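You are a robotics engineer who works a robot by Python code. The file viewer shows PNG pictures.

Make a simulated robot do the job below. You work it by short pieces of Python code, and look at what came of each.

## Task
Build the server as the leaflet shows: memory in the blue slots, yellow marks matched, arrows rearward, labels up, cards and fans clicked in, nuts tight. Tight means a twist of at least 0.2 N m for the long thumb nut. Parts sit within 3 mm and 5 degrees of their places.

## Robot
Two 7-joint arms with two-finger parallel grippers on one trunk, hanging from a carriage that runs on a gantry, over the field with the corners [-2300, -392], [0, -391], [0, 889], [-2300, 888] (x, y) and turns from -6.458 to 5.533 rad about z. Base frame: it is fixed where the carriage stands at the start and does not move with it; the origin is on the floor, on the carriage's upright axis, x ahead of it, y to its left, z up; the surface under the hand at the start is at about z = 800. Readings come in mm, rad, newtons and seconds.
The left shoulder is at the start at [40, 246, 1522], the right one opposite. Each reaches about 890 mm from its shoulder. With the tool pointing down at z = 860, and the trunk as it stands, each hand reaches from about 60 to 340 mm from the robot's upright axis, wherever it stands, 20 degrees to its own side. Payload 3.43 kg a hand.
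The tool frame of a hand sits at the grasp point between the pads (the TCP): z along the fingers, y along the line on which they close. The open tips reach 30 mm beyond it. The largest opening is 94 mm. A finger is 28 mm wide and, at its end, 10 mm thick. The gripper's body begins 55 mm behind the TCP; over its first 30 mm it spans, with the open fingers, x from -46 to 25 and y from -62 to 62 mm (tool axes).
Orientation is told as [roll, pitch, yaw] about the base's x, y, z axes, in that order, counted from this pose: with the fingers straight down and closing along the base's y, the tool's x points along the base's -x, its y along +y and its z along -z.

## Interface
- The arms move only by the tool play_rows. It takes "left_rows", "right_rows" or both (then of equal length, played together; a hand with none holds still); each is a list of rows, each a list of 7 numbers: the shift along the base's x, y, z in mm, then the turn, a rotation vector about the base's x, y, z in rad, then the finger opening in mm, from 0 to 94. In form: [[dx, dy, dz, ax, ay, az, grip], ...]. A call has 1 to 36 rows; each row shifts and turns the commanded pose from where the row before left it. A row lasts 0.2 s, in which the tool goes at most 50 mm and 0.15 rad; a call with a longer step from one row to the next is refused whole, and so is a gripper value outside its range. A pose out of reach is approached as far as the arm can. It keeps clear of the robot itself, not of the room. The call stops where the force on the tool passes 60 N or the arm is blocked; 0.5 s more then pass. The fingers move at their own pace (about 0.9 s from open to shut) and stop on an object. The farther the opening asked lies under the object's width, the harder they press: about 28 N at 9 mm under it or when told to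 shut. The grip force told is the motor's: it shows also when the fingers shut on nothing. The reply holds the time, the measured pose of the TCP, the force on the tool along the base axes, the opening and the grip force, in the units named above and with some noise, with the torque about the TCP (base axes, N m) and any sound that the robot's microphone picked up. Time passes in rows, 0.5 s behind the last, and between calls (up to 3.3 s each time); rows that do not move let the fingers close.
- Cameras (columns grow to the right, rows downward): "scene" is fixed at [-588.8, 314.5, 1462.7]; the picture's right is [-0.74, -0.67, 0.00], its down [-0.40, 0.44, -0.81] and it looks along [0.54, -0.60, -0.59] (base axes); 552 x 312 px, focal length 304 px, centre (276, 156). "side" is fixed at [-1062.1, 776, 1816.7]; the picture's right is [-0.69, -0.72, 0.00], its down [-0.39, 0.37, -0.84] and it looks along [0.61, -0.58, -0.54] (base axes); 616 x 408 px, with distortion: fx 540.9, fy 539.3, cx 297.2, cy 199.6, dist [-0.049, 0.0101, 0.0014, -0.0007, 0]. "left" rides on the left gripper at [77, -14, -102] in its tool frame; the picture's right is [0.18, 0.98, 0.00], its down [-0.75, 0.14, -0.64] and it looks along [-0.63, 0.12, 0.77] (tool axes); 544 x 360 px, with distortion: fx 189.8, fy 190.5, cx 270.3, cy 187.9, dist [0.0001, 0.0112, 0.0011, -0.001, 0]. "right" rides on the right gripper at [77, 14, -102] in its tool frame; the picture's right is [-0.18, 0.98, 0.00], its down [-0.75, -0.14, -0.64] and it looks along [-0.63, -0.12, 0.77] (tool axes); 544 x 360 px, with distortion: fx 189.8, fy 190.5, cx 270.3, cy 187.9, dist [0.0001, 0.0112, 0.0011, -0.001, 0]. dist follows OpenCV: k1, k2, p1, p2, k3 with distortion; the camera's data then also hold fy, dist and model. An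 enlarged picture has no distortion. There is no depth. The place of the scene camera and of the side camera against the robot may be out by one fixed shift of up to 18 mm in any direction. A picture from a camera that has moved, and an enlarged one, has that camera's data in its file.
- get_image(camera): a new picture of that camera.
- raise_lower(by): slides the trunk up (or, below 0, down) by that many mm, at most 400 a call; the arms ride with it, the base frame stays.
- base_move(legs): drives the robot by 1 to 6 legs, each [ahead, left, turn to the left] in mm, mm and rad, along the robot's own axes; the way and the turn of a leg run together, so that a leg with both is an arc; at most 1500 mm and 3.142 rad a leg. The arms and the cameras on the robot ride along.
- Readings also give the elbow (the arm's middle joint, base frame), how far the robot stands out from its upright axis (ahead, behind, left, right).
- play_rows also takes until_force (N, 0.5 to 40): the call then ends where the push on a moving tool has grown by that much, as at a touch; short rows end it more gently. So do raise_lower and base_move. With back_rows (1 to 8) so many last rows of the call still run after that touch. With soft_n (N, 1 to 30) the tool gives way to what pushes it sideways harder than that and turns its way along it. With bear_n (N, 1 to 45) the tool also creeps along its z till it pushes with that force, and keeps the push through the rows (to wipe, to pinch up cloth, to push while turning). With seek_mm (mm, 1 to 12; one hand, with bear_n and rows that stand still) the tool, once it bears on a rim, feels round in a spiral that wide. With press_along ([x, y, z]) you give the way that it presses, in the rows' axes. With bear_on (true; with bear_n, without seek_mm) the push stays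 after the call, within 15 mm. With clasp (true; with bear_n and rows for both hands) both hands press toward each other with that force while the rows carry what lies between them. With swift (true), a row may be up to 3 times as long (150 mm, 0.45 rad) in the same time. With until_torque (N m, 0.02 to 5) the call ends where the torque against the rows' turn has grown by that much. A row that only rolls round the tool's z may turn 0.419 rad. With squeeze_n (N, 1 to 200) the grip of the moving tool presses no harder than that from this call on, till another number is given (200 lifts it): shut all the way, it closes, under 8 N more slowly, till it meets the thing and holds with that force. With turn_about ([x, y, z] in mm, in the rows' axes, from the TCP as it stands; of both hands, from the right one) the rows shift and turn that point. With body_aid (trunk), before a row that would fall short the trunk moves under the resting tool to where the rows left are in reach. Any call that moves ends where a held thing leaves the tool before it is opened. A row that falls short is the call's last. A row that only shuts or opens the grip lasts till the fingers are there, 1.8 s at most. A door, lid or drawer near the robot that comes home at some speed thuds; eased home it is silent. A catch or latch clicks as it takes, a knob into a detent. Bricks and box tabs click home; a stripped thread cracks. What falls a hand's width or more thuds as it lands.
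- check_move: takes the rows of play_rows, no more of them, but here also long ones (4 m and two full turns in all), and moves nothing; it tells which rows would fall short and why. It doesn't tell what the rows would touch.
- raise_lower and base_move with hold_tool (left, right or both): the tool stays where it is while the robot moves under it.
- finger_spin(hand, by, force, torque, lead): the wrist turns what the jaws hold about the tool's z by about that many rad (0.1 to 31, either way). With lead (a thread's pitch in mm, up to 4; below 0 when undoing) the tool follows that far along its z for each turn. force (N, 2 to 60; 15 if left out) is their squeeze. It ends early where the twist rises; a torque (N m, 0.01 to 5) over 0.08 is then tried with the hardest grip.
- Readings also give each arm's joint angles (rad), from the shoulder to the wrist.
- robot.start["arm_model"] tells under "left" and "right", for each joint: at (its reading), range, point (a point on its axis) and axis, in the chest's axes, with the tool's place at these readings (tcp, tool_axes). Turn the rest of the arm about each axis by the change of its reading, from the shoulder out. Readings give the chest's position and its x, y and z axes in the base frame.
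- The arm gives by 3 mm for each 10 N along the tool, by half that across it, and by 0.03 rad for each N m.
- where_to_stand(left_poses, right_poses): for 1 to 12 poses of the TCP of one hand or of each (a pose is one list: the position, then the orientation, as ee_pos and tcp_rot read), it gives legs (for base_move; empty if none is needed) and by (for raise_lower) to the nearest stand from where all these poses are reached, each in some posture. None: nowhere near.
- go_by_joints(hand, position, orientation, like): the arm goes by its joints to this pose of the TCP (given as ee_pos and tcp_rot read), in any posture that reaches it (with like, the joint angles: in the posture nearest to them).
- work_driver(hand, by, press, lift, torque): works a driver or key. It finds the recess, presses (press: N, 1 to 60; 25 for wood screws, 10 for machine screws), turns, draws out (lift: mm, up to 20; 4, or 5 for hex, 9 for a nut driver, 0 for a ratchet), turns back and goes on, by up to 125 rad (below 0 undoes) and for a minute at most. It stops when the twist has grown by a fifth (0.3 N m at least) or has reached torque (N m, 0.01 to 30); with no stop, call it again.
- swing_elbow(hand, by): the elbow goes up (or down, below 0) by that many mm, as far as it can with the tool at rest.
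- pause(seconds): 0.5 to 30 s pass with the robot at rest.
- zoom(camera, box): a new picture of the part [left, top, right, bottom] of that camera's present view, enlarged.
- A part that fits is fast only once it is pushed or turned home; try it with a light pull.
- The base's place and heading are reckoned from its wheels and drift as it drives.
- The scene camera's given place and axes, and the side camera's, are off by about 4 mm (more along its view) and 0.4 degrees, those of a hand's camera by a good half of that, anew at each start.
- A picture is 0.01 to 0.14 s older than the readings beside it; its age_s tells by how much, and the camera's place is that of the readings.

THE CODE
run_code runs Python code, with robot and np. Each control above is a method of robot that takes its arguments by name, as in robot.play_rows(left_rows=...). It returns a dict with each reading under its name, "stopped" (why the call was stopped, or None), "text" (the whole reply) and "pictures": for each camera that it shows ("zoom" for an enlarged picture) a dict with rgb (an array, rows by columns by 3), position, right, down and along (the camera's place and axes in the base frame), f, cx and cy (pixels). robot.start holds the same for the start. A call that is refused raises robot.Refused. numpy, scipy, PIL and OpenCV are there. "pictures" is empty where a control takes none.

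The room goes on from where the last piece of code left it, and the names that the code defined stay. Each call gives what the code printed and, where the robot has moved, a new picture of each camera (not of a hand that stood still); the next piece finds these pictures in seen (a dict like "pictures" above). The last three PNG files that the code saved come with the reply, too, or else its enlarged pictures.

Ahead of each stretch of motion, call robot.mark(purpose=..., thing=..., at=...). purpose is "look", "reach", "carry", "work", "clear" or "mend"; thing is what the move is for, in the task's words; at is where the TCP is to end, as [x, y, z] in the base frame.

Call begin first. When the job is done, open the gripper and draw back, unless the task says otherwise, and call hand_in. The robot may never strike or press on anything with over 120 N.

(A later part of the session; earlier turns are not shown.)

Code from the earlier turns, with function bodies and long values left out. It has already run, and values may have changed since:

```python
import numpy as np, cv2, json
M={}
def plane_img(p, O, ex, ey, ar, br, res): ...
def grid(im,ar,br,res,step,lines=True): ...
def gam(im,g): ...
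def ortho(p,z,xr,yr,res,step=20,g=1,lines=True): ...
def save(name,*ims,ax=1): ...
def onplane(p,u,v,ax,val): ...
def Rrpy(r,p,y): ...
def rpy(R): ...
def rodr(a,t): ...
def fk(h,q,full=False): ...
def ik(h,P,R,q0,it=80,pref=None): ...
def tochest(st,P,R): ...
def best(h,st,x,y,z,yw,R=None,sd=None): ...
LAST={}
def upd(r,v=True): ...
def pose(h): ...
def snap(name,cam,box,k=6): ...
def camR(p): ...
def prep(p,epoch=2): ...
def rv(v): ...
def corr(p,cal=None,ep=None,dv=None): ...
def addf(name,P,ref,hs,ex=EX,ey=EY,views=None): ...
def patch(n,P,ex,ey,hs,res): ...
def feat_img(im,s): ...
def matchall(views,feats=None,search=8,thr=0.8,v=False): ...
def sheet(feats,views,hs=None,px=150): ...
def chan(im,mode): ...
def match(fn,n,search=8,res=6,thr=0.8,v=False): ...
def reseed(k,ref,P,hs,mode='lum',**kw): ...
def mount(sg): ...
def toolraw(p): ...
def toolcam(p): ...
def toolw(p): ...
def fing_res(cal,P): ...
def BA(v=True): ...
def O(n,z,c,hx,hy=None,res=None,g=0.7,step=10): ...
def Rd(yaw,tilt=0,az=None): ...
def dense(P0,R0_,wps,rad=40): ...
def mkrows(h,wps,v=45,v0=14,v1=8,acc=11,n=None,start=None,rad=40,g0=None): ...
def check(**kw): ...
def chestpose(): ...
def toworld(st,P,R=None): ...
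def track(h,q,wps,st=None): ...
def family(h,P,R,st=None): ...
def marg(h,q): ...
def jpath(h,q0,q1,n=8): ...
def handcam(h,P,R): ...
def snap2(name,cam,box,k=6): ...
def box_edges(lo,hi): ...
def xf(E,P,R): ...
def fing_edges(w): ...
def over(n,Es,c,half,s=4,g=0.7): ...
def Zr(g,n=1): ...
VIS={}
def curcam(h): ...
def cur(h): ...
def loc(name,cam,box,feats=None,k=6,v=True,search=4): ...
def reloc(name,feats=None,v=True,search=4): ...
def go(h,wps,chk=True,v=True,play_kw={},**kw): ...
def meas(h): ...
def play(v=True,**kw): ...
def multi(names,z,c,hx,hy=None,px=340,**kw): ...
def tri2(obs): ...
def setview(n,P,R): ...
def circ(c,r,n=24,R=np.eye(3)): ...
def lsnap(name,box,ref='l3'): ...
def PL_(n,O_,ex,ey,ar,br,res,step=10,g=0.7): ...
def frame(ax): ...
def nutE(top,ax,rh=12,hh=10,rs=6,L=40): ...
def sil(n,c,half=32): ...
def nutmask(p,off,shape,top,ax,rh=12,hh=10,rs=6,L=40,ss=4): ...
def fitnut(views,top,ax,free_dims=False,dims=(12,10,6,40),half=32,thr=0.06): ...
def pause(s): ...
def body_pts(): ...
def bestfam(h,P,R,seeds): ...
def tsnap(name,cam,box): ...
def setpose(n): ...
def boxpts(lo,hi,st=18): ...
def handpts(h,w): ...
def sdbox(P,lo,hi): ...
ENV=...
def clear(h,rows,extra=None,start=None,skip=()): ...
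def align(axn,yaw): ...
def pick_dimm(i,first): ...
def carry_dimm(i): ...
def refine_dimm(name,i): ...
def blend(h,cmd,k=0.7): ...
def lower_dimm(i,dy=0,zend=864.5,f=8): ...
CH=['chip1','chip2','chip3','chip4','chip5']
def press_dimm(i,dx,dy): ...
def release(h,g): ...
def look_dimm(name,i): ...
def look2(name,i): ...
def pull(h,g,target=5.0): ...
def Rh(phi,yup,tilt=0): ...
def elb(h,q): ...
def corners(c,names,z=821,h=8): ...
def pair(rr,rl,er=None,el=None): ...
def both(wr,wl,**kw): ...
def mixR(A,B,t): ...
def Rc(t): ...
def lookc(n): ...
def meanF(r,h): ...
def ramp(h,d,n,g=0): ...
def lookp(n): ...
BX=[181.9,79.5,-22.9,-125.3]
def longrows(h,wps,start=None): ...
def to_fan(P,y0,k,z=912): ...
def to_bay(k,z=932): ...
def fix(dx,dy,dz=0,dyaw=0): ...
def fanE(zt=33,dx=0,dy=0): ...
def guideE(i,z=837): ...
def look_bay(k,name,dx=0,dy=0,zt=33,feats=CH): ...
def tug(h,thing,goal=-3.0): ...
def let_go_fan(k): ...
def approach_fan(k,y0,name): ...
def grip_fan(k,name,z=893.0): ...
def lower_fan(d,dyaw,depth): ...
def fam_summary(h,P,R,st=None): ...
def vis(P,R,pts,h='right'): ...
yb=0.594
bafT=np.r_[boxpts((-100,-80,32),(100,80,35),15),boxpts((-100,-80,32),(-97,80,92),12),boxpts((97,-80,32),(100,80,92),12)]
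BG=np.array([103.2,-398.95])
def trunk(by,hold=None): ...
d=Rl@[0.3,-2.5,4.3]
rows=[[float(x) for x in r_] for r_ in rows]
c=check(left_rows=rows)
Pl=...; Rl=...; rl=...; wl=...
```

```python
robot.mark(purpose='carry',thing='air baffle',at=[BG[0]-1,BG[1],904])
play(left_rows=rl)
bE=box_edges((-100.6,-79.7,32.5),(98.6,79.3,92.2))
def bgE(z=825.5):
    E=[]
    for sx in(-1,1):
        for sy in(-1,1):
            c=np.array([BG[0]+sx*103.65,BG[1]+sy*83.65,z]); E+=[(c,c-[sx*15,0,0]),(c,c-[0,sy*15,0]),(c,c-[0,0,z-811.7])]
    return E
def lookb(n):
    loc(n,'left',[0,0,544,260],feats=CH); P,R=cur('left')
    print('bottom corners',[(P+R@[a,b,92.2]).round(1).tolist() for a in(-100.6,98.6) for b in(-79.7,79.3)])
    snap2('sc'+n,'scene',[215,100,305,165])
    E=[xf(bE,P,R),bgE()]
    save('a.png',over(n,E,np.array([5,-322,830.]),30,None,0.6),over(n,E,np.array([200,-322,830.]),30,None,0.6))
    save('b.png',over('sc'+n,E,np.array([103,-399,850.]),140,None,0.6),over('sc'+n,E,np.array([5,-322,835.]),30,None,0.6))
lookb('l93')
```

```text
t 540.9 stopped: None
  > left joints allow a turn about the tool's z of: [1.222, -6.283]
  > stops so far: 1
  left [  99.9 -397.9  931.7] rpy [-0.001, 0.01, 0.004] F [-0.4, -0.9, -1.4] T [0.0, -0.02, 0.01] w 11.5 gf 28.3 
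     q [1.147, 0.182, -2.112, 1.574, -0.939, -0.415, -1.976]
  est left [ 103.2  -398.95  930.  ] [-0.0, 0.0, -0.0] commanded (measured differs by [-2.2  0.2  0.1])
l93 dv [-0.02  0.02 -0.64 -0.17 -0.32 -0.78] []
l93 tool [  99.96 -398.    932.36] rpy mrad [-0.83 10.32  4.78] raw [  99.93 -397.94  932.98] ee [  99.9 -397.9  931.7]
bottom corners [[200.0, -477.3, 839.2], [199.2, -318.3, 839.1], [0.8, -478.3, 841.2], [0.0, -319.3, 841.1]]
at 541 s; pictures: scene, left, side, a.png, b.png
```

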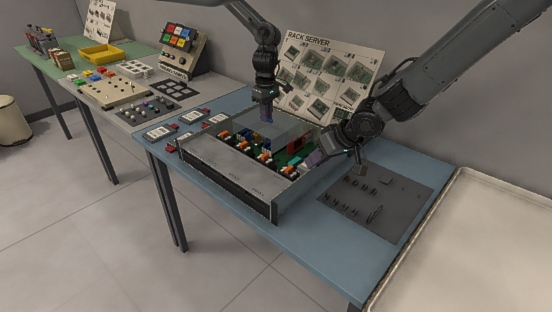

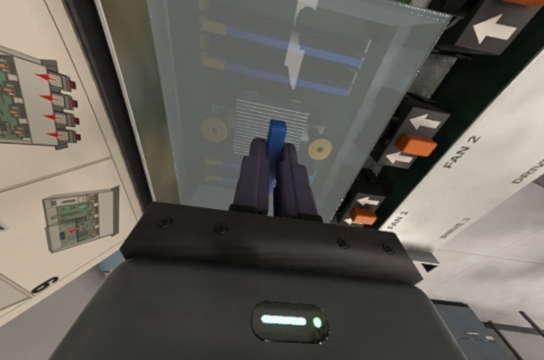

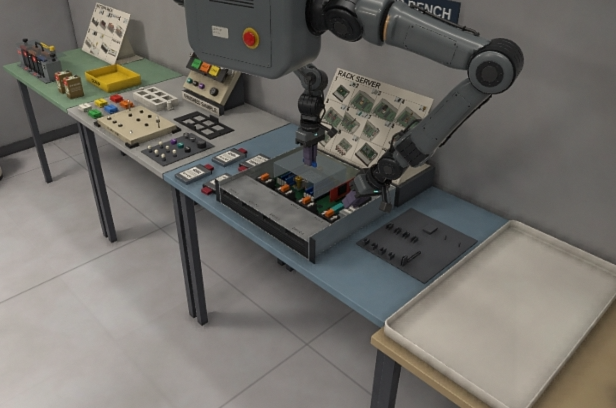

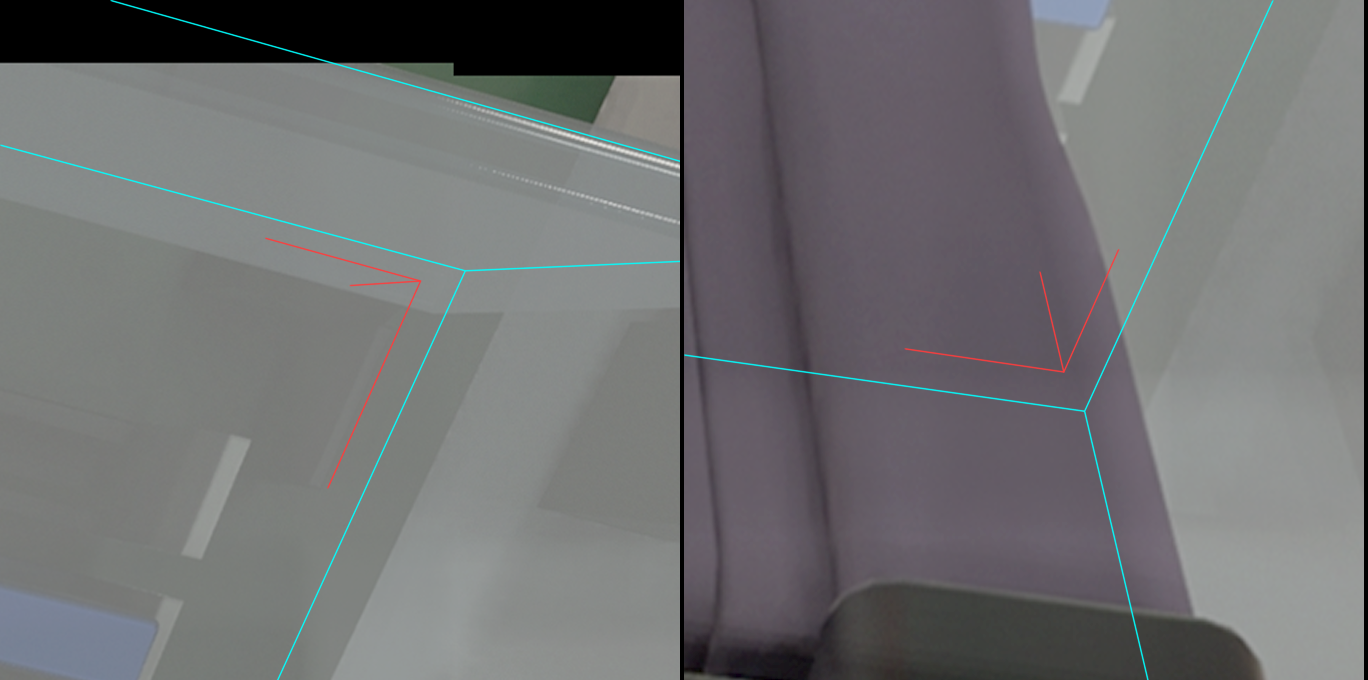

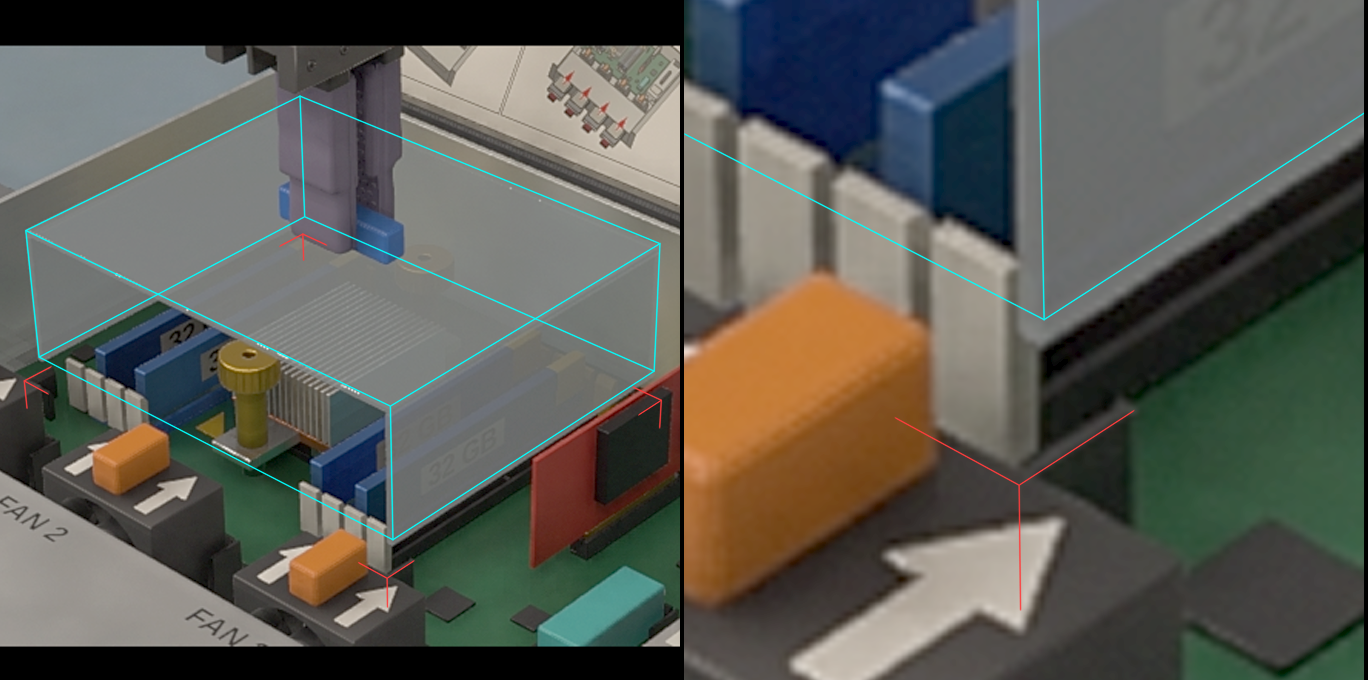

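```python
def enh(im):
    g=im.astype(float); lo,hi=np.percentile(g,[1,99.5]); return np.clip((g-lo)/(hi-lo)*255,0,255).astype(np.uint8)
def OE(n,z,c,hx,hy,res,step=5):
    xr=(c[0]-hx,c[0]+hx);yr=(c[1]-hy,c[1]+hy); return grid(enh(plane_img(M[n],[0,0,z],[1,0,0],[0,1,0],xr,yr,res)),xr,yr,res,step)
save('a.png',OE('l93',866.5,(103,-347),16,16,12),OE('l93',866.5,(103,-451),16,16,12),OE('l93',864,(79,-261),34,22,8.5))
save('b.png',OE('l93',844.5,(40,-399),22,75,5.5),OE('l93',825.5,(12,-326),22,18,10),OE('l93',825.5,(12,-472),22,18,10))
```

```text
at 541 s; pictures: a.png, b.png
```

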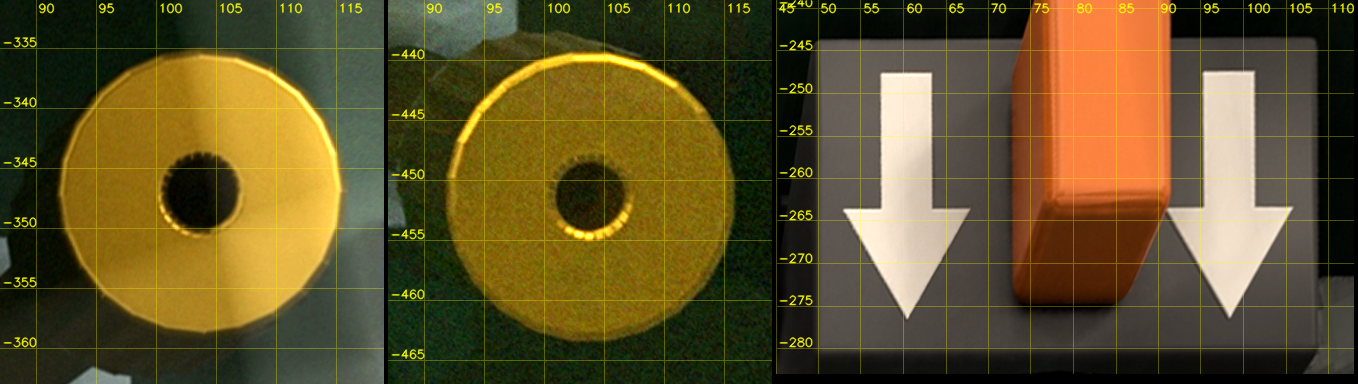

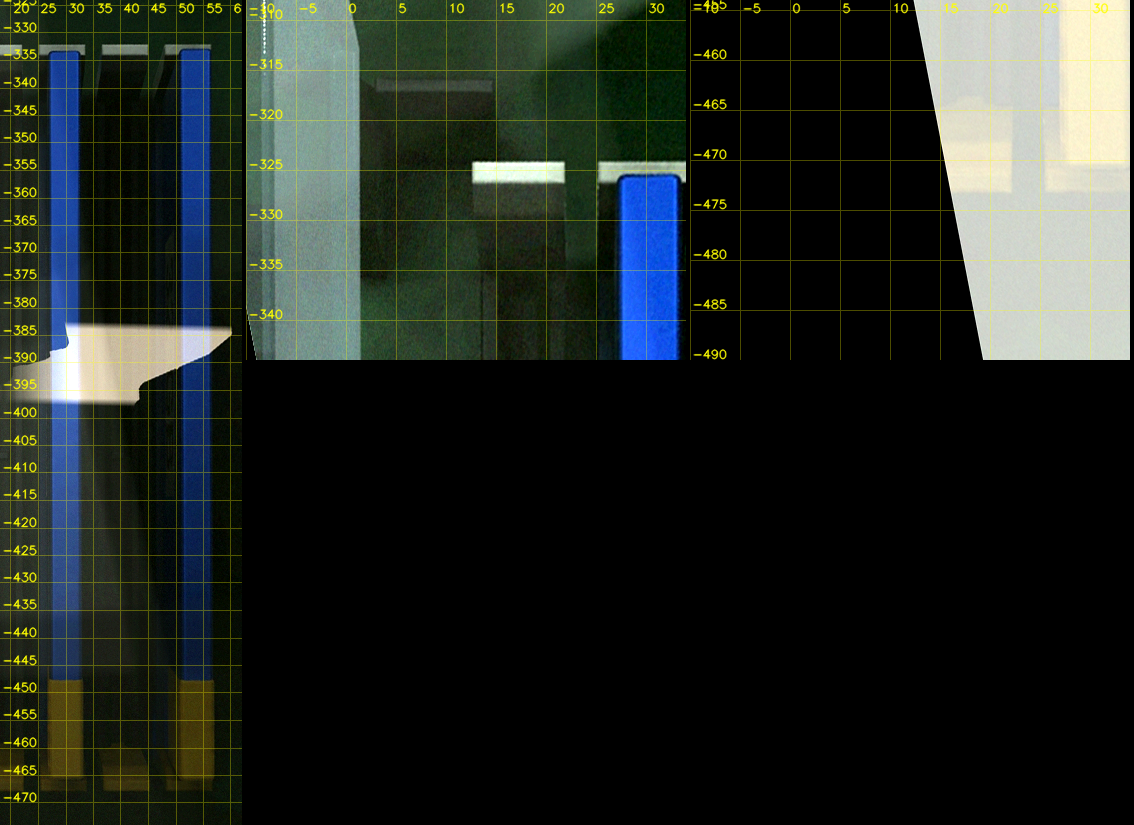

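```python
P,R=cur('left'); VIS['left']=(LAST['clock'],(P+[-0.4,0.4,-0.5],R))
play(left_rows=[[1.4,-0.5,-5,0,-0.005,-0.002,0],[1.4,-0.55,-4.5,0,-0.005,-0.002,0]])
snap2('l94','left',[170,0,460,180]); setview('l94',*cur('left')); P,R=cur('left'); print(P+R@[-1,-0.2,92.2])
save('a.png',OE('l94',866.5,(103,-347),16,16,12),OE('l94',866.5,(103,-451),16,16,12),OE('l94',825.5,(12,-326),22,16,12))
```

```text
t 541.8 stopped: None
  > left joints allow a turn about the tool's z of: [1.222, -6.283]
  > stops so far: 1
  left [ 104.1 -399.   922.5] rpy [-0.004, -0.003, 0.003] F [-0.2, 0.4, -0.9] T [-0.02, 0.01, 0.0] w 11.5 gf 28.0 
     q [1.133, 0.173, -2.124, 1.545, -0.929, -0.417, -1.99]
  est left [ 102.36 -398.65  922.36] [-0.001, 0.0, 0.001] commanded (measured differs by [ 1.5  0.2 -0.3])
[ 103.33 -398.93  830.16]
at 542 s; pictures: scene, left, side, a.png
```

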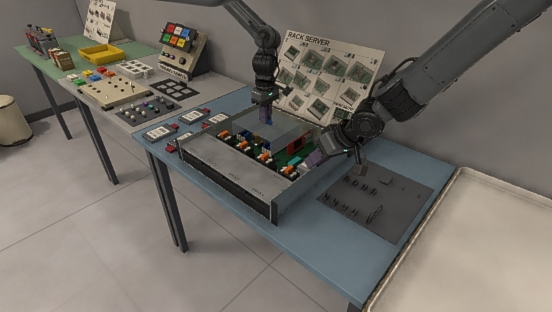

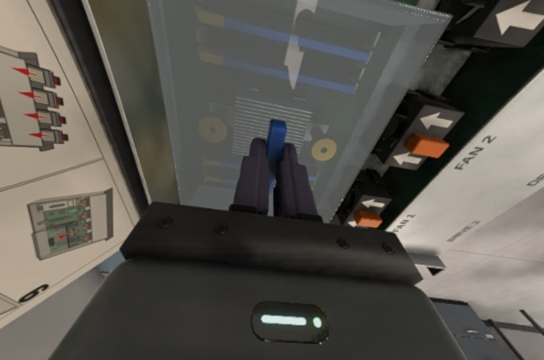

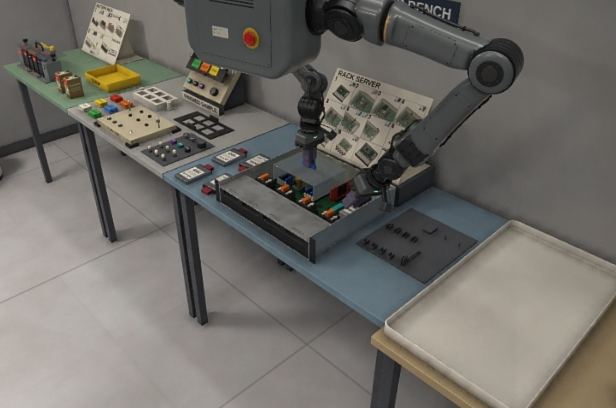

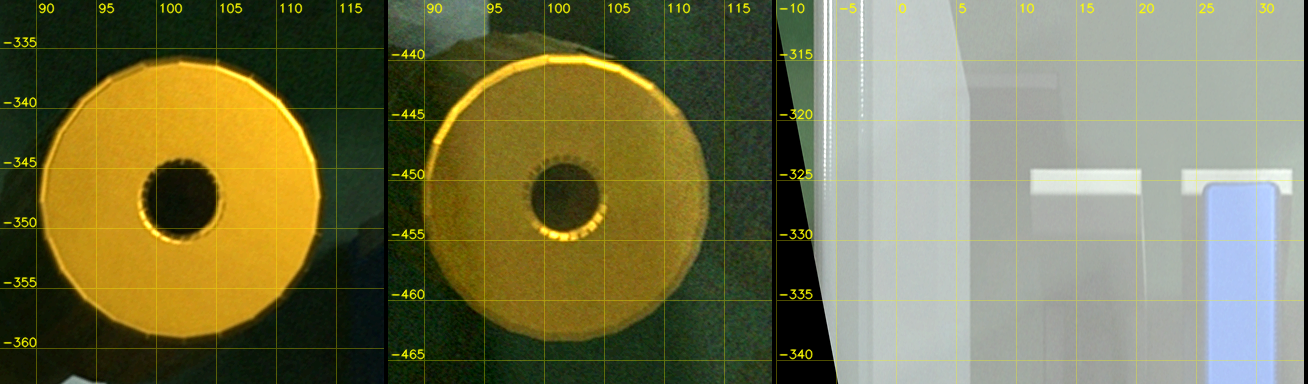

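```python
P,R=cur('left'); VIS['left']=(LAST['clock'],(P+[1.3,0.7,0],rv([0,0,0.004])@R))
rows=[[-1.2,-0.7,-1,0,0,-0.004,0]]+[[0,0,-2.2,0,0,0,0]]*10
play(left_rows=rows,until_force=7)
snap2('l95','left',[170,0,460,180]); setview('l95',*cur('left')); P,R=cur('left'); print(P+R@[-1,-0.2,92.2])
save('a.png',OE('l95',866.5,(103,-347),16,16,12),OE('l95',866.5,(103,-451),16,16,12),OE('l95',825.5,(12,-326),22,16,12))
snap2('sc95','scene',[215,100,305,175]); E=[xf(bE,P,R),bgE()]
save('b.png',over('sc95',E,np.array([103,-399,850.]),140,None,0.6),over('sc95',E,np.array([5,-400,825.]),70,None,0.6))
```

```text
t 544.5 stopped: stopped in row 11 (left hand): the force on the tool changed by as much as was asked; the commanded pose now lies on the row's line, as far along as the tool got
  > left joints allow a turn about the tool's z of: [1.222, -6.283]
  > stops so far: 1
  > stopped in row 11 (left hand): the force on the tool changed by as much as was asked; the commanded pose now lies on the row's line, as far along as the tool got
  left [ 103.8 -399.3  905.6] rpy [0.0, 0.004, -0.003] F [0.8, 0.5, 1.1] T [-0.09, 0.17, 0.02] w 11.5 gf 27.5 
     q [1.103, 0.157, -2.142, 1.484, -0.887, -0.407, -2.035]
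  est left [ 103.49 -398.84  905.67] [0.002, 0.005, -0.003] measured
[ 104.02 -398.86  813.47]
at 545 s; pictures: scene, left, side, a.png, b.png
```

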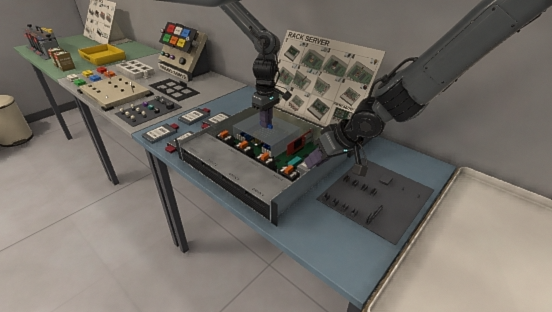

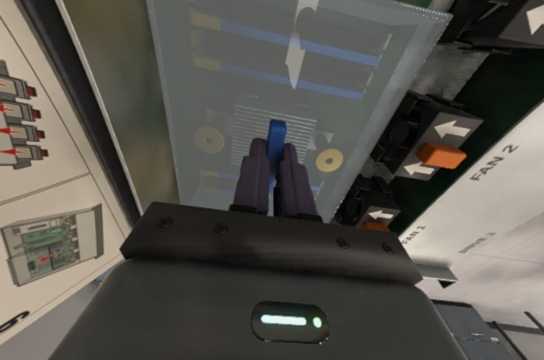

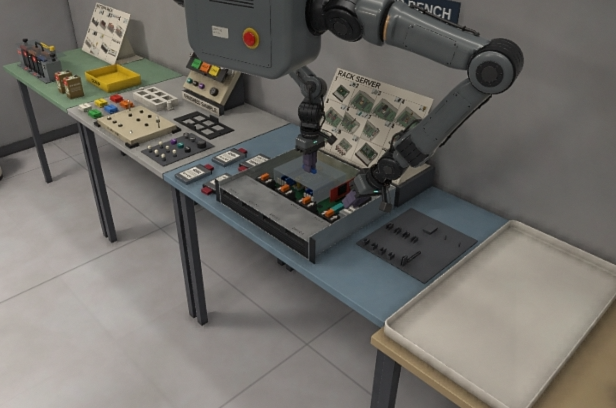

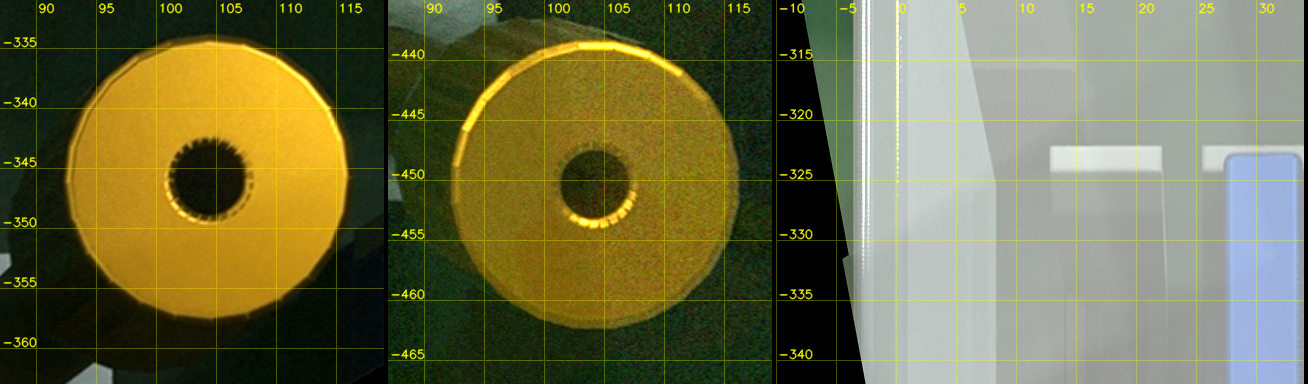

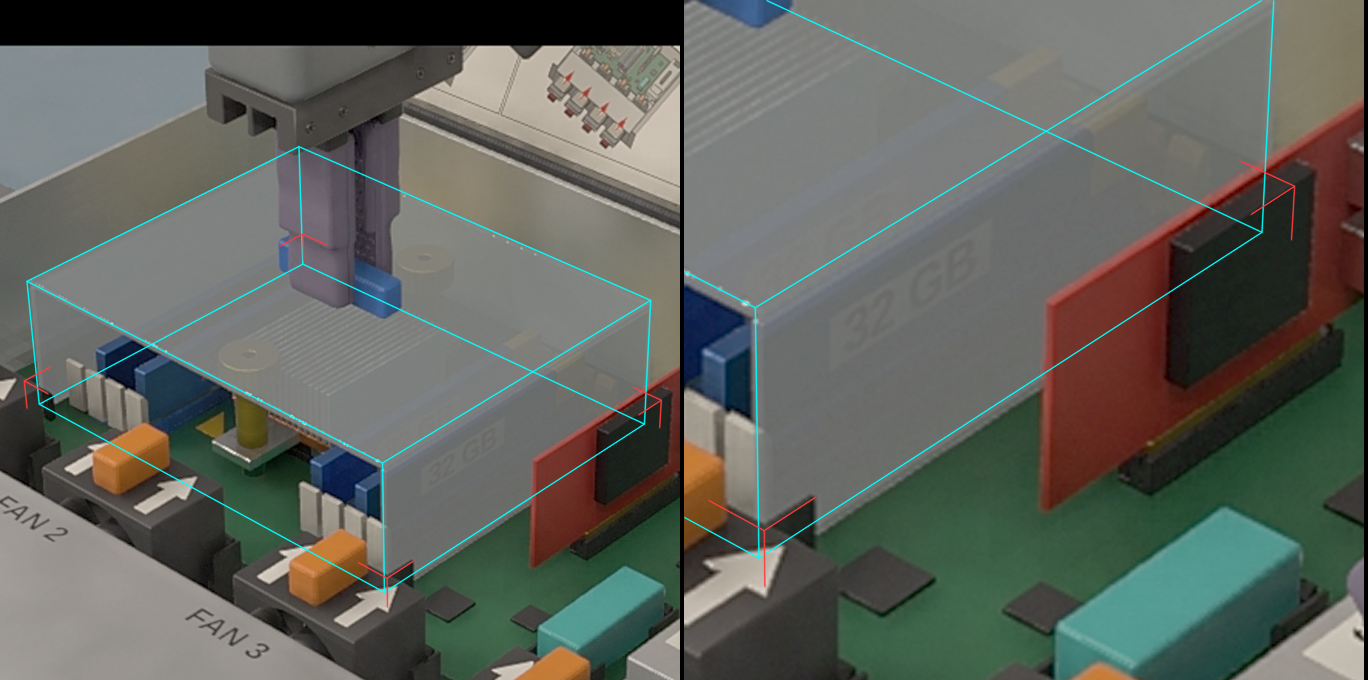

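```python
robot.mark(purpose='work',thing='air baffle',at=[103,-399,904.5])
r=play(left_rows=[[0,0,-1.2,0,-0.002,0,0]]*2+Zr(0,2)); print(meanF(r,'left'))
robot.mark(purpose='clear',thing='air baffle',at=[103,-399,950])
play(left_rows=[[0,0,1.5,0,0,0,0]]+Zr(30))
tsnap('l96','left',[100,0,460,240]); snap2('sc96','scene',[215,100,305,175])
P,R=cur('left'); E=[box_edges((BG[0]-99.6,BG[1]-79.5,811.7),(BG[0]+99.6,BG[1]+79.5,873.2)),bgE()]
save('b.png',over('sc96',E,np.array([103,-399,850.]),125,None,0.6),PL_('l96T',[0,0,32.5],[0,1,0],[1,0,0],(-95,95),(-80,110),3.6,10,0.6))
HD=[(327,-117),(458,-221),(358,-306),(476,-394)]
save('a.png',*[multi(['r0','l0','sc0'],815,c,30,22,px=440,step=5) for c in HD[:2]],ax=0)
save('c.png',*[multi(['r0','l0' if i==0 else 'l3','l67'],815,c,30,22,px=440,step=5) for i,c in enumerate(HD[2:])],ax=0)
```

```text
t 545.4 stopped: None
  > left joints allow a turn about the tool's z of: [1.222, -6.283]
  > stops so far: 1
  left [ 103.6 -399.4  905.5] rpy [0.0, 0.002, -0.003] F [0.8, 0.2, 5.1] T [0.02, 0.54, -0.01] w 11.5 gf 28.0 
     q [1.103, 0.155, -2.142, 1.482, -0.887, -0.407, -2.035]
  est left [ 103.49 -398.84  903.27] [0.002, 0.001, -0.003] commanded (measured differs by [-0.2 -0.1  2.3])
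[0.7  1.05 6.15]
t 546.3 stopped: None
  > left joints allow a turn about the tool's z of: [1.222, -6.283]
  > stops so far: 1
  left [ 103.6 -400.4  903.8] rpy [0.004, -0.003, -0.004] F [0.0, 0.7, -0.2] T [0.02, 0.01, 0.03] w 30.4 gf 0.1 
     q [1.101, 0.148, -2.14, 1.471, -0.895, -0.4, -2.033]
  est left [ 103.49 -398.84  904.77] [0.002, 0.001, -0.003] commanded (measured differs by [-0.6 -0.5 -3.2])
at 546 s; pictures: scene, left, side, b.png, a.png, c.png
```

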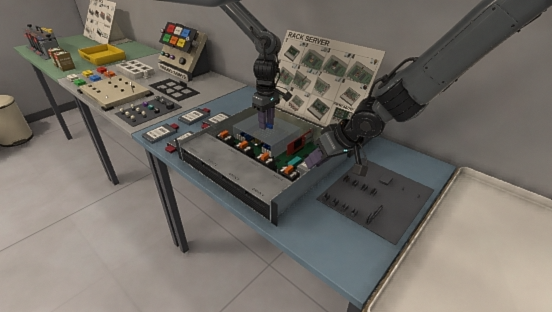

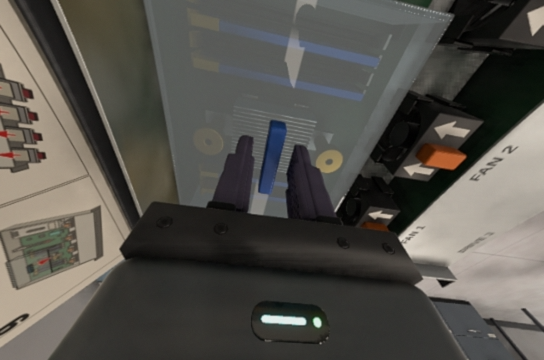

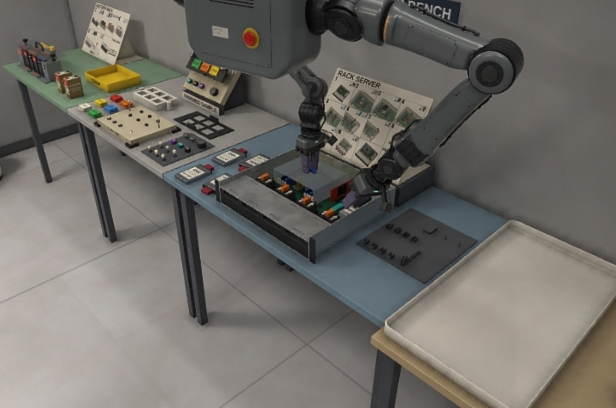

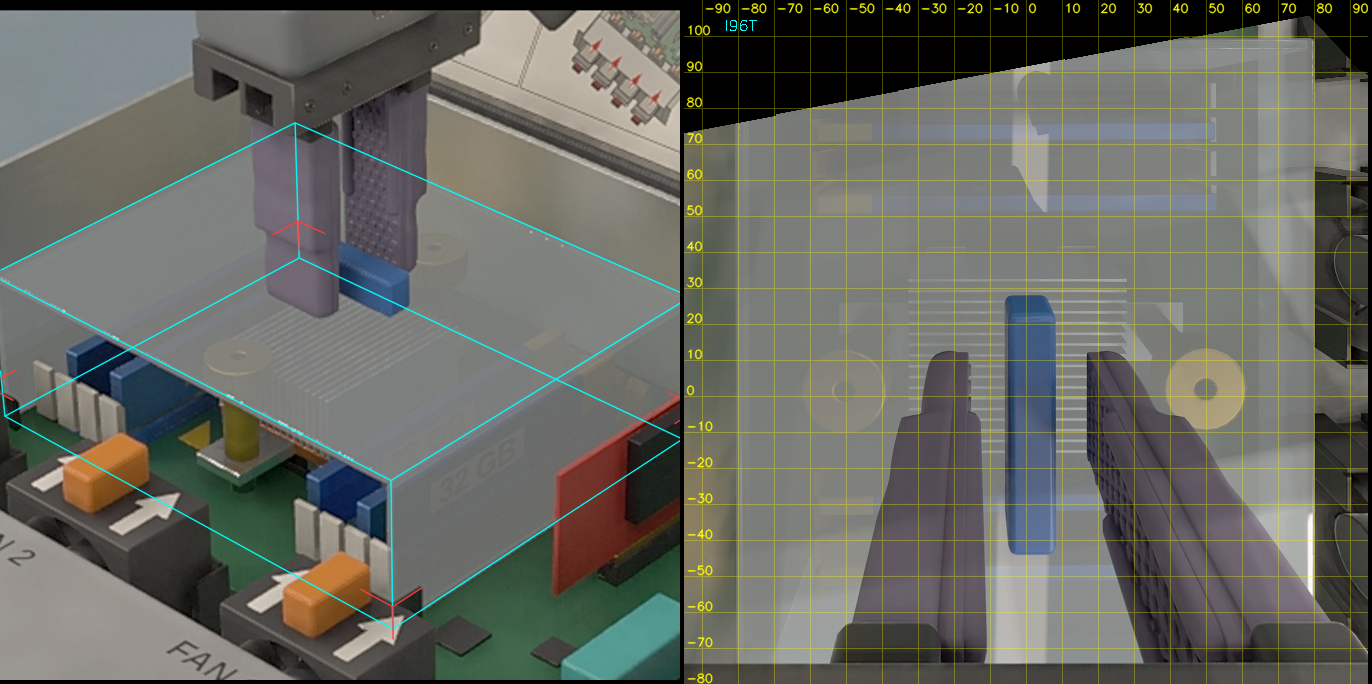

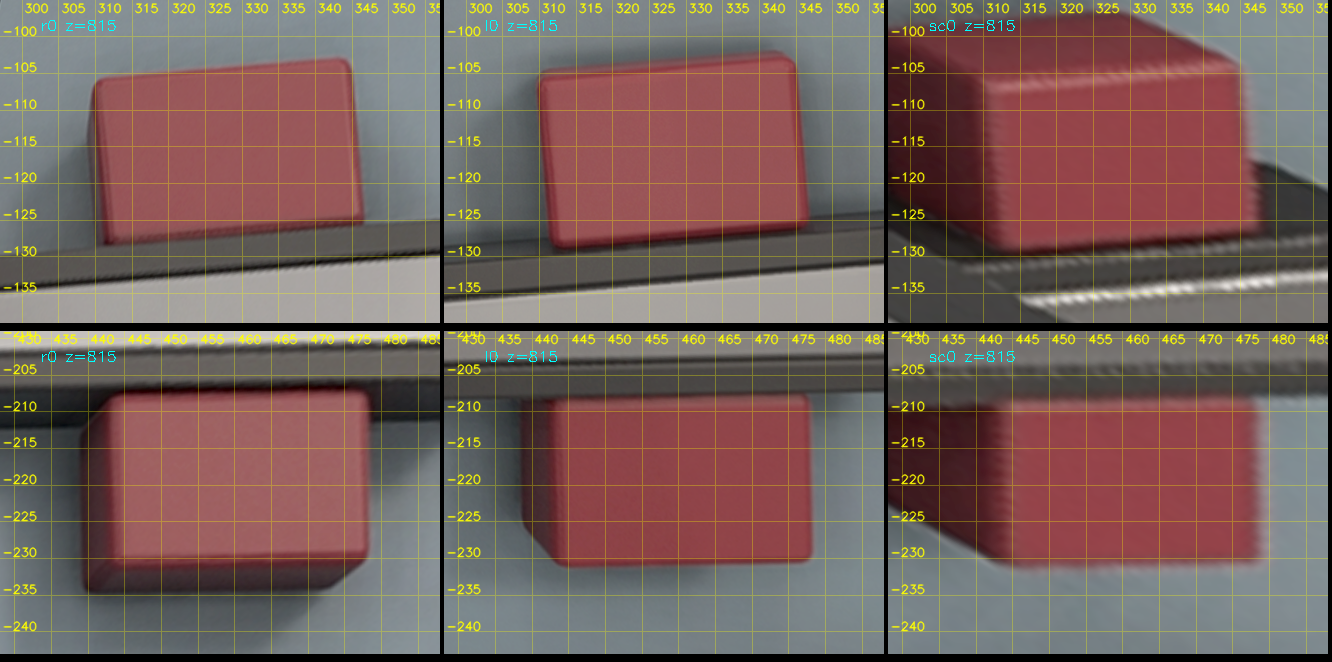

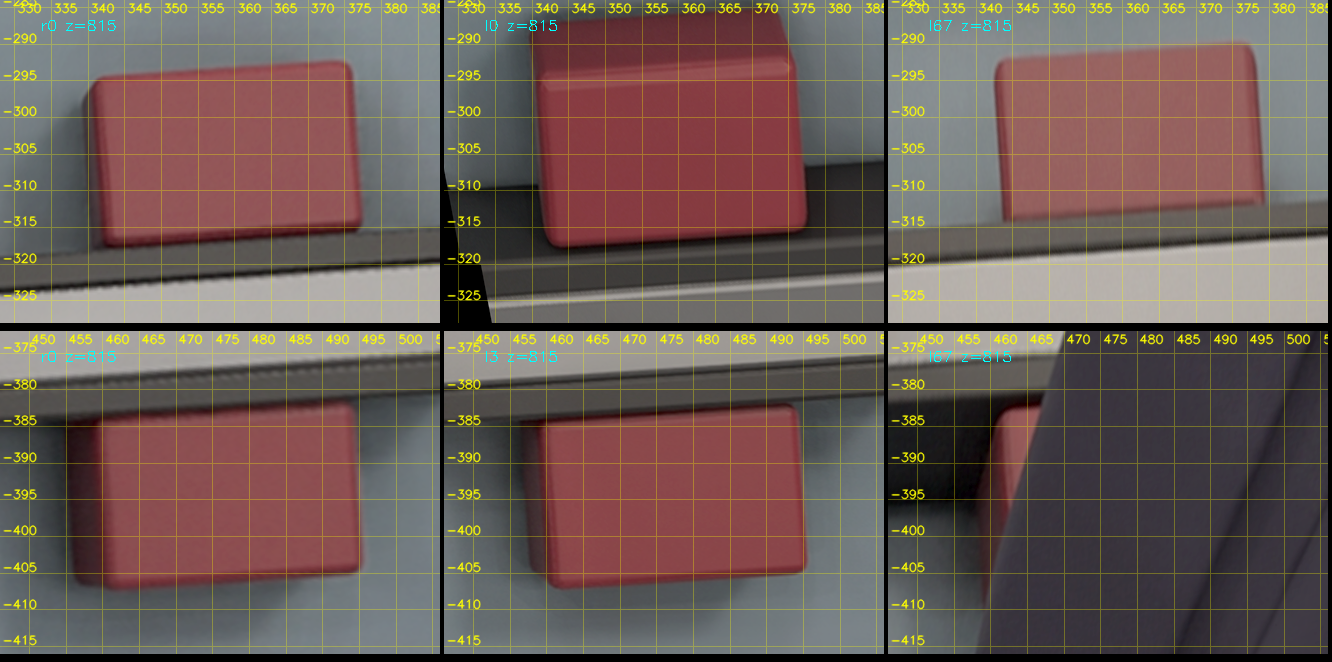

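```python
loc('r96','right',[140,100,300,230],feats=CH); snap2('sd96','side',[255,145,345,210])
def PE(n,O_,ex,ey,ar,br,res,step=10):
    im=grid(enh(plane_img(M[n],O_,ex,ey,ar,br,res)),ar,br,res,step); cv2.putText(im,n,(40,30),0,0.5,(0,255,255),1); return im
save('a.png',*[PE(n,[3.6,0,0],[0,1,0],[0,0,1],(-495,-305),(800,885),5) for n in('sc96','r96')],ax=0)
save('b.png',*[PE(n,[0,-319.4,0],[1,0,0],[0,0,1],(-10,220),(845,890),5.5) for n in('sc96','sd96','sc95','r96')],ax=0)
setview('l96',*cur('left'))
save('c.png',OE('l96',866.5,(103,-347),16,16,10),OE('l96',866.5,(103,-451),16,16,10),OE('l96',872,(100,-399),105,95,3.2,10))
```

```text
r96 dv [ 0.01  0.56 -0.29 -0.56 -0.95  0.64] []
r96 tool [-244.25 -229.62  991.41] rpy mrad [ 258.26 -569.92 -333.78] raw [-244.31 -230.23  991.58] ee [-244.3 -229.1  991. ]
at 546 s; pictures: a.png, b.png, c.png
```

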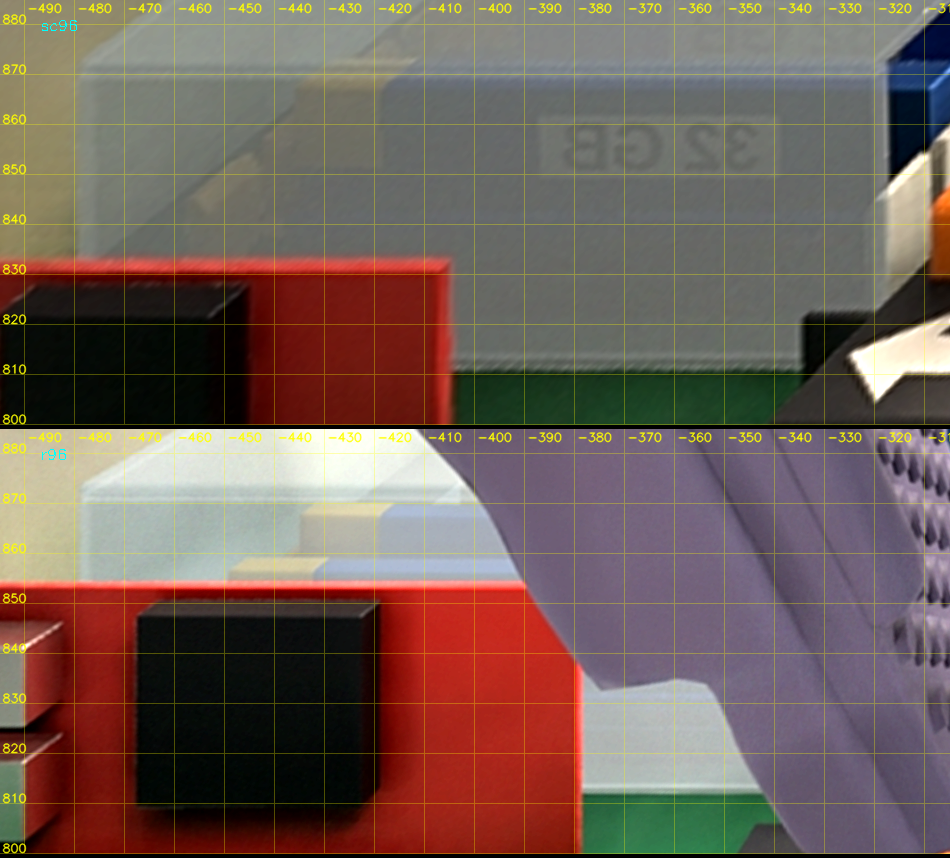

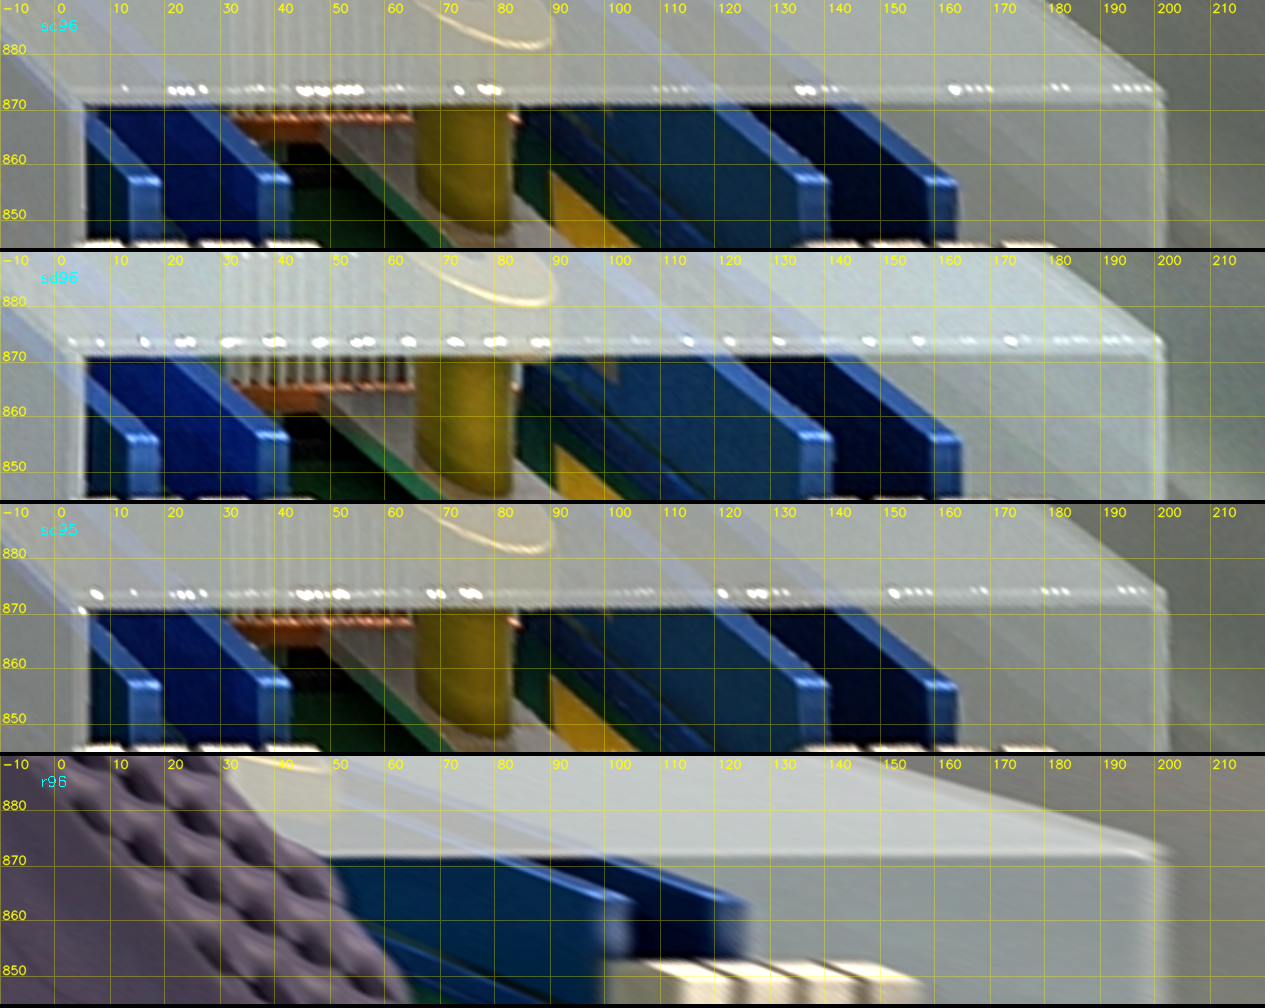

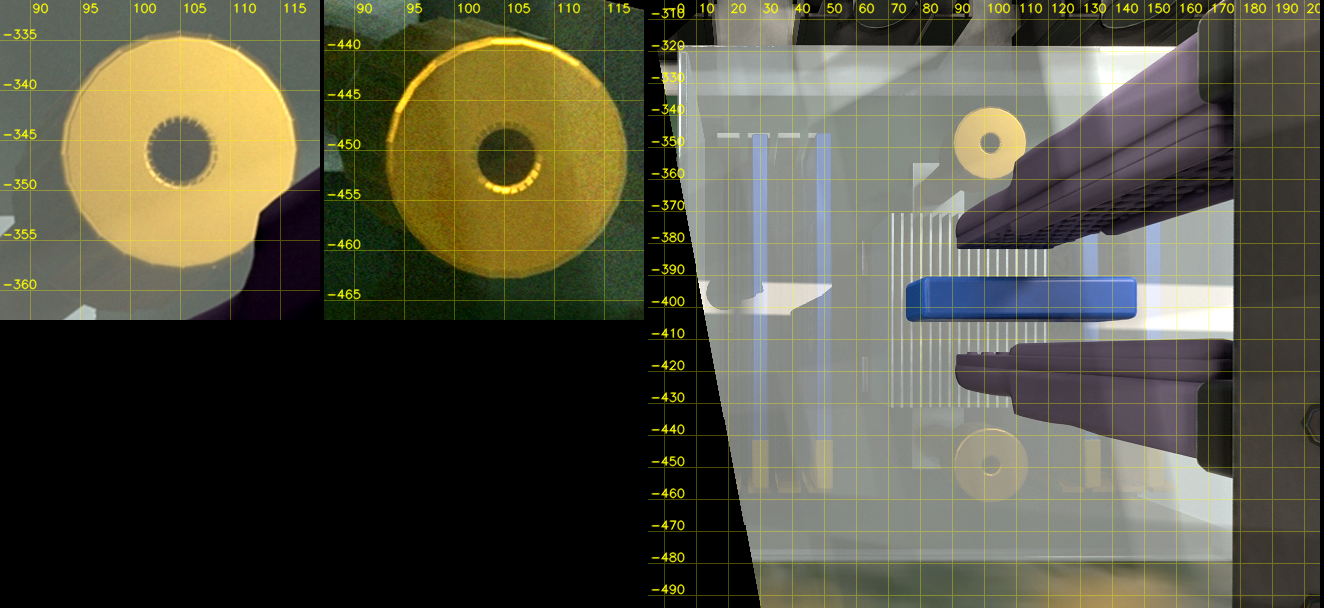

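```python
ENV['baffle']=((3,-479,811),(203,-319,875)); ENV['bhandle']=((72,-406,873),(134,-392,888)); ENV['cover']=((-183,-224,800),(241,-111.5,871)); ENV['wallL']=((240,-511,800),(244,-111,886)); ENV['earL']=((243,-114,800),(268,-109,886)); ENV['ear']=((-210,-114,800),(-184,-109,886)); ENV['wallR']=((-187,-511,800),(-183,-111,886))
DR={1:(328.2,-115.6,-85.6),2:(460.2,-219.0,90.9),3:(358.9,-304.7,-86.2),4:(477.1,-394.4,93.6)}
def dgrip(n):
    x,y,a=DR[n]; a=np.radians(a); return np.array([x-5*np.cos(a),y-5*np.sin(a),834.]),a+np.pi
def ypath(y0,y1,pts):
    "way points with the yaw spread over their length"
    L=np.r_[0,np.cumsum([np.linalg.norm(np.subtract(b,a)) for a,b in zip(pts[:-1],pts[1:])])]; out=[]
    for i in range(1,len(pts)):
        dy=(y1-y0)*(L[i]-L[i-1])/L[-1]; k=int(abs(dy)//1.6)+1
        for j in range(1,k+1):
            t=j/k; out.append((np.array(pts[i-1])*(1-t)+np.array(pts[i])*t,Rd(y0+(y1-y0)*(L[i-1]*(1-t)+L[i]*t)/L[-1])))
    return out
YI=np.pi/2
def to_drive(P,y0,n,z=860,zc=940):
    G,y1=dgrip(n); a=(P[0],P[1],zc)
    return [(a,Rd(y0))]+[(p,R,56) for p,R in ypath(y0,y1,[a,(G[0],G[1],zc-15)])]+[((G[0],G[1],z),Rd(y1),56)]
def to_slot(n,i,y=32,z=879):
    G,y0=dgrip(n); a=(G[0],G[1],915)
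    pts=[a,(max(G[0]-40,325),-20,925),(BX[i],y+15,925)]
    w=[((G[0],G[1],895),Rd(y0))]+ypath(y0,YI,pts[:2])+[(pts[2],Rd(YI)),((BX[i],y,z),Rd(YI))]
    return w
ORDER=[(3,0),(1,1),(2,2),(4,3)]
P,R=cur('left'); q=np.array(LAST['left_joint angles']); y0=0
for n,i in ORDER:
    w=to_drive(P,y0,n,834); q,m,_=track('left',q,w); print('drive',n,q,m.min().round(2),m.argmin()+1)
    w=to_slot(n,i)+[((BX[i],-92,879),Rd(YI))]; q,m,_=track('left',q,w); print('   bay',i+1,q,m.min().round(2),m.argmin()+1); P=np.array([BX[i],-85,879]); y0=YI
P,R=cur('left')
for n,i in((3,0),(3,3),(4,3),(2,2)):
    w=to_drive(P,0,n,834)+to_slot(n,i)+[((BX[i],-92,879),Rd(YI))]
    print(n,i+1,end=' '); check(left_rows=longrows('left',w))
```

```text
drive 3 [ 0.83  0.83 -2.03  1.52 -0.51 -0.43 -1.14] 0.43 3
   bay 1 [ 0.24  0.85 -1.85  1.94 -0.04 -1.07 -1.55] 0.11 3
drive 1 [ 0.3   1.05 -1.82  1.76 -0.11 -0.68 -1.51] 0.35 4
   bay 2 [-0.14  0.59 -1.56  1.84  0.4  -1.22 -2.17] 0.28 5
drive 2 [-0.26 -0.17  0.72  1.52 -0.14 -1.21 -0.8 ] 0.09 2
   bay 3 [-1.12 -0.66 -0.28  1.64  0.58 -0.4  -4.1 ] -1.1 7
drive 4 [ 0.5  -0.22  1.1   0.99  0.87 -0.84 -1.9 ] -1.18 7
   bay 4 [ 0.29 -1.38  2.16  1.38 -0.29 -0.01 -5.03] -2.08 7
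3 1 check: every row is in reach
3 4 check: every row is in reach
4 4 check: every row is in reach
2 3 check: every row is in reach
at 546 s; pictures: scene, side
```

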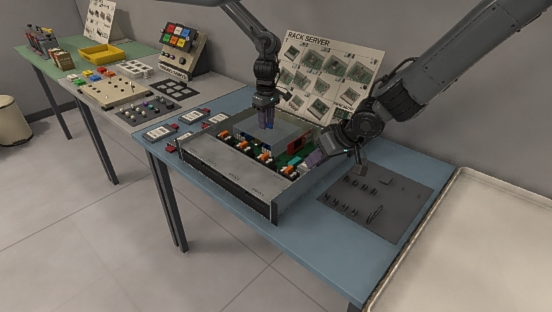

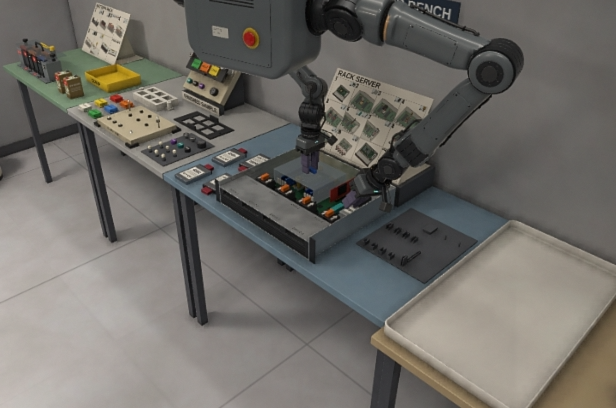

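```python
def driveE(zt=17,x0=16.5,dy=0): return box_edges((x0,-37.5+dy,zt),(x0+114,37.5+dy,zt+15))+box_edges((x0-23,-17.65+dy,zt+2),(x0,17.65+dy,zt+13))
def look_drive(n,name):
    G,y1=dgrip(n); snap2(name,'left',[130,0,440,220]); setview(name,*cur('left')); R_=Rd(y1)
    save('a.png',PL_(name,[G[0],G[1],817],R_[:,1],R_[:,0],(-50,50),(-20,100),7,5,0.6),PL_(name,[G[0],G[1],815],R_[:,1],R_[:,0],(-28,28),(-15,30),11,5,0.6))
P,R=cur('left'); G,y1=dgrip(3)
robot.mark(purpose='reach',thing='drive 1',at=G.tolist())
w=to_drive(P,0,3,858,945); w[0]=(w[0][0],w[0][1],30)
rows=mkrows('left',w); clear('left',rows); go('left',w)
look_drive(3,'l97')
```

```text
left clear: {'table': (26, 18), 'wallL': (18, 11), 'heatsink': (37, 1), 'baffle': (14, 1), 'nutR': (25, 1), 'nutF': (25, 1), 'bhandle': (8, 1)}
t 550.3 stopped: None
  > left joints allow a turn about the tool's z of: [2.094, -6.283]
  > stops so far: 1
  left [ 357.9 -301.8  858.6] rpy [-0.001, -0.01, 1.632] F [0.0, 0.5, 0.6] T [-0.03, 0.05, -0.03] w 56.4 gf 0.0 
     q [0.866, 0.873, -2.004, 1.606, -0.579, -0.456, -1.126]
  est left [ 358.57 -299.71  858.  ] [0.0, 0.0, 1.637] commanded (measured differs by [-0.2 -0.1  1.2])
at 550 s; pictures: scene, left, side, a.png
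```

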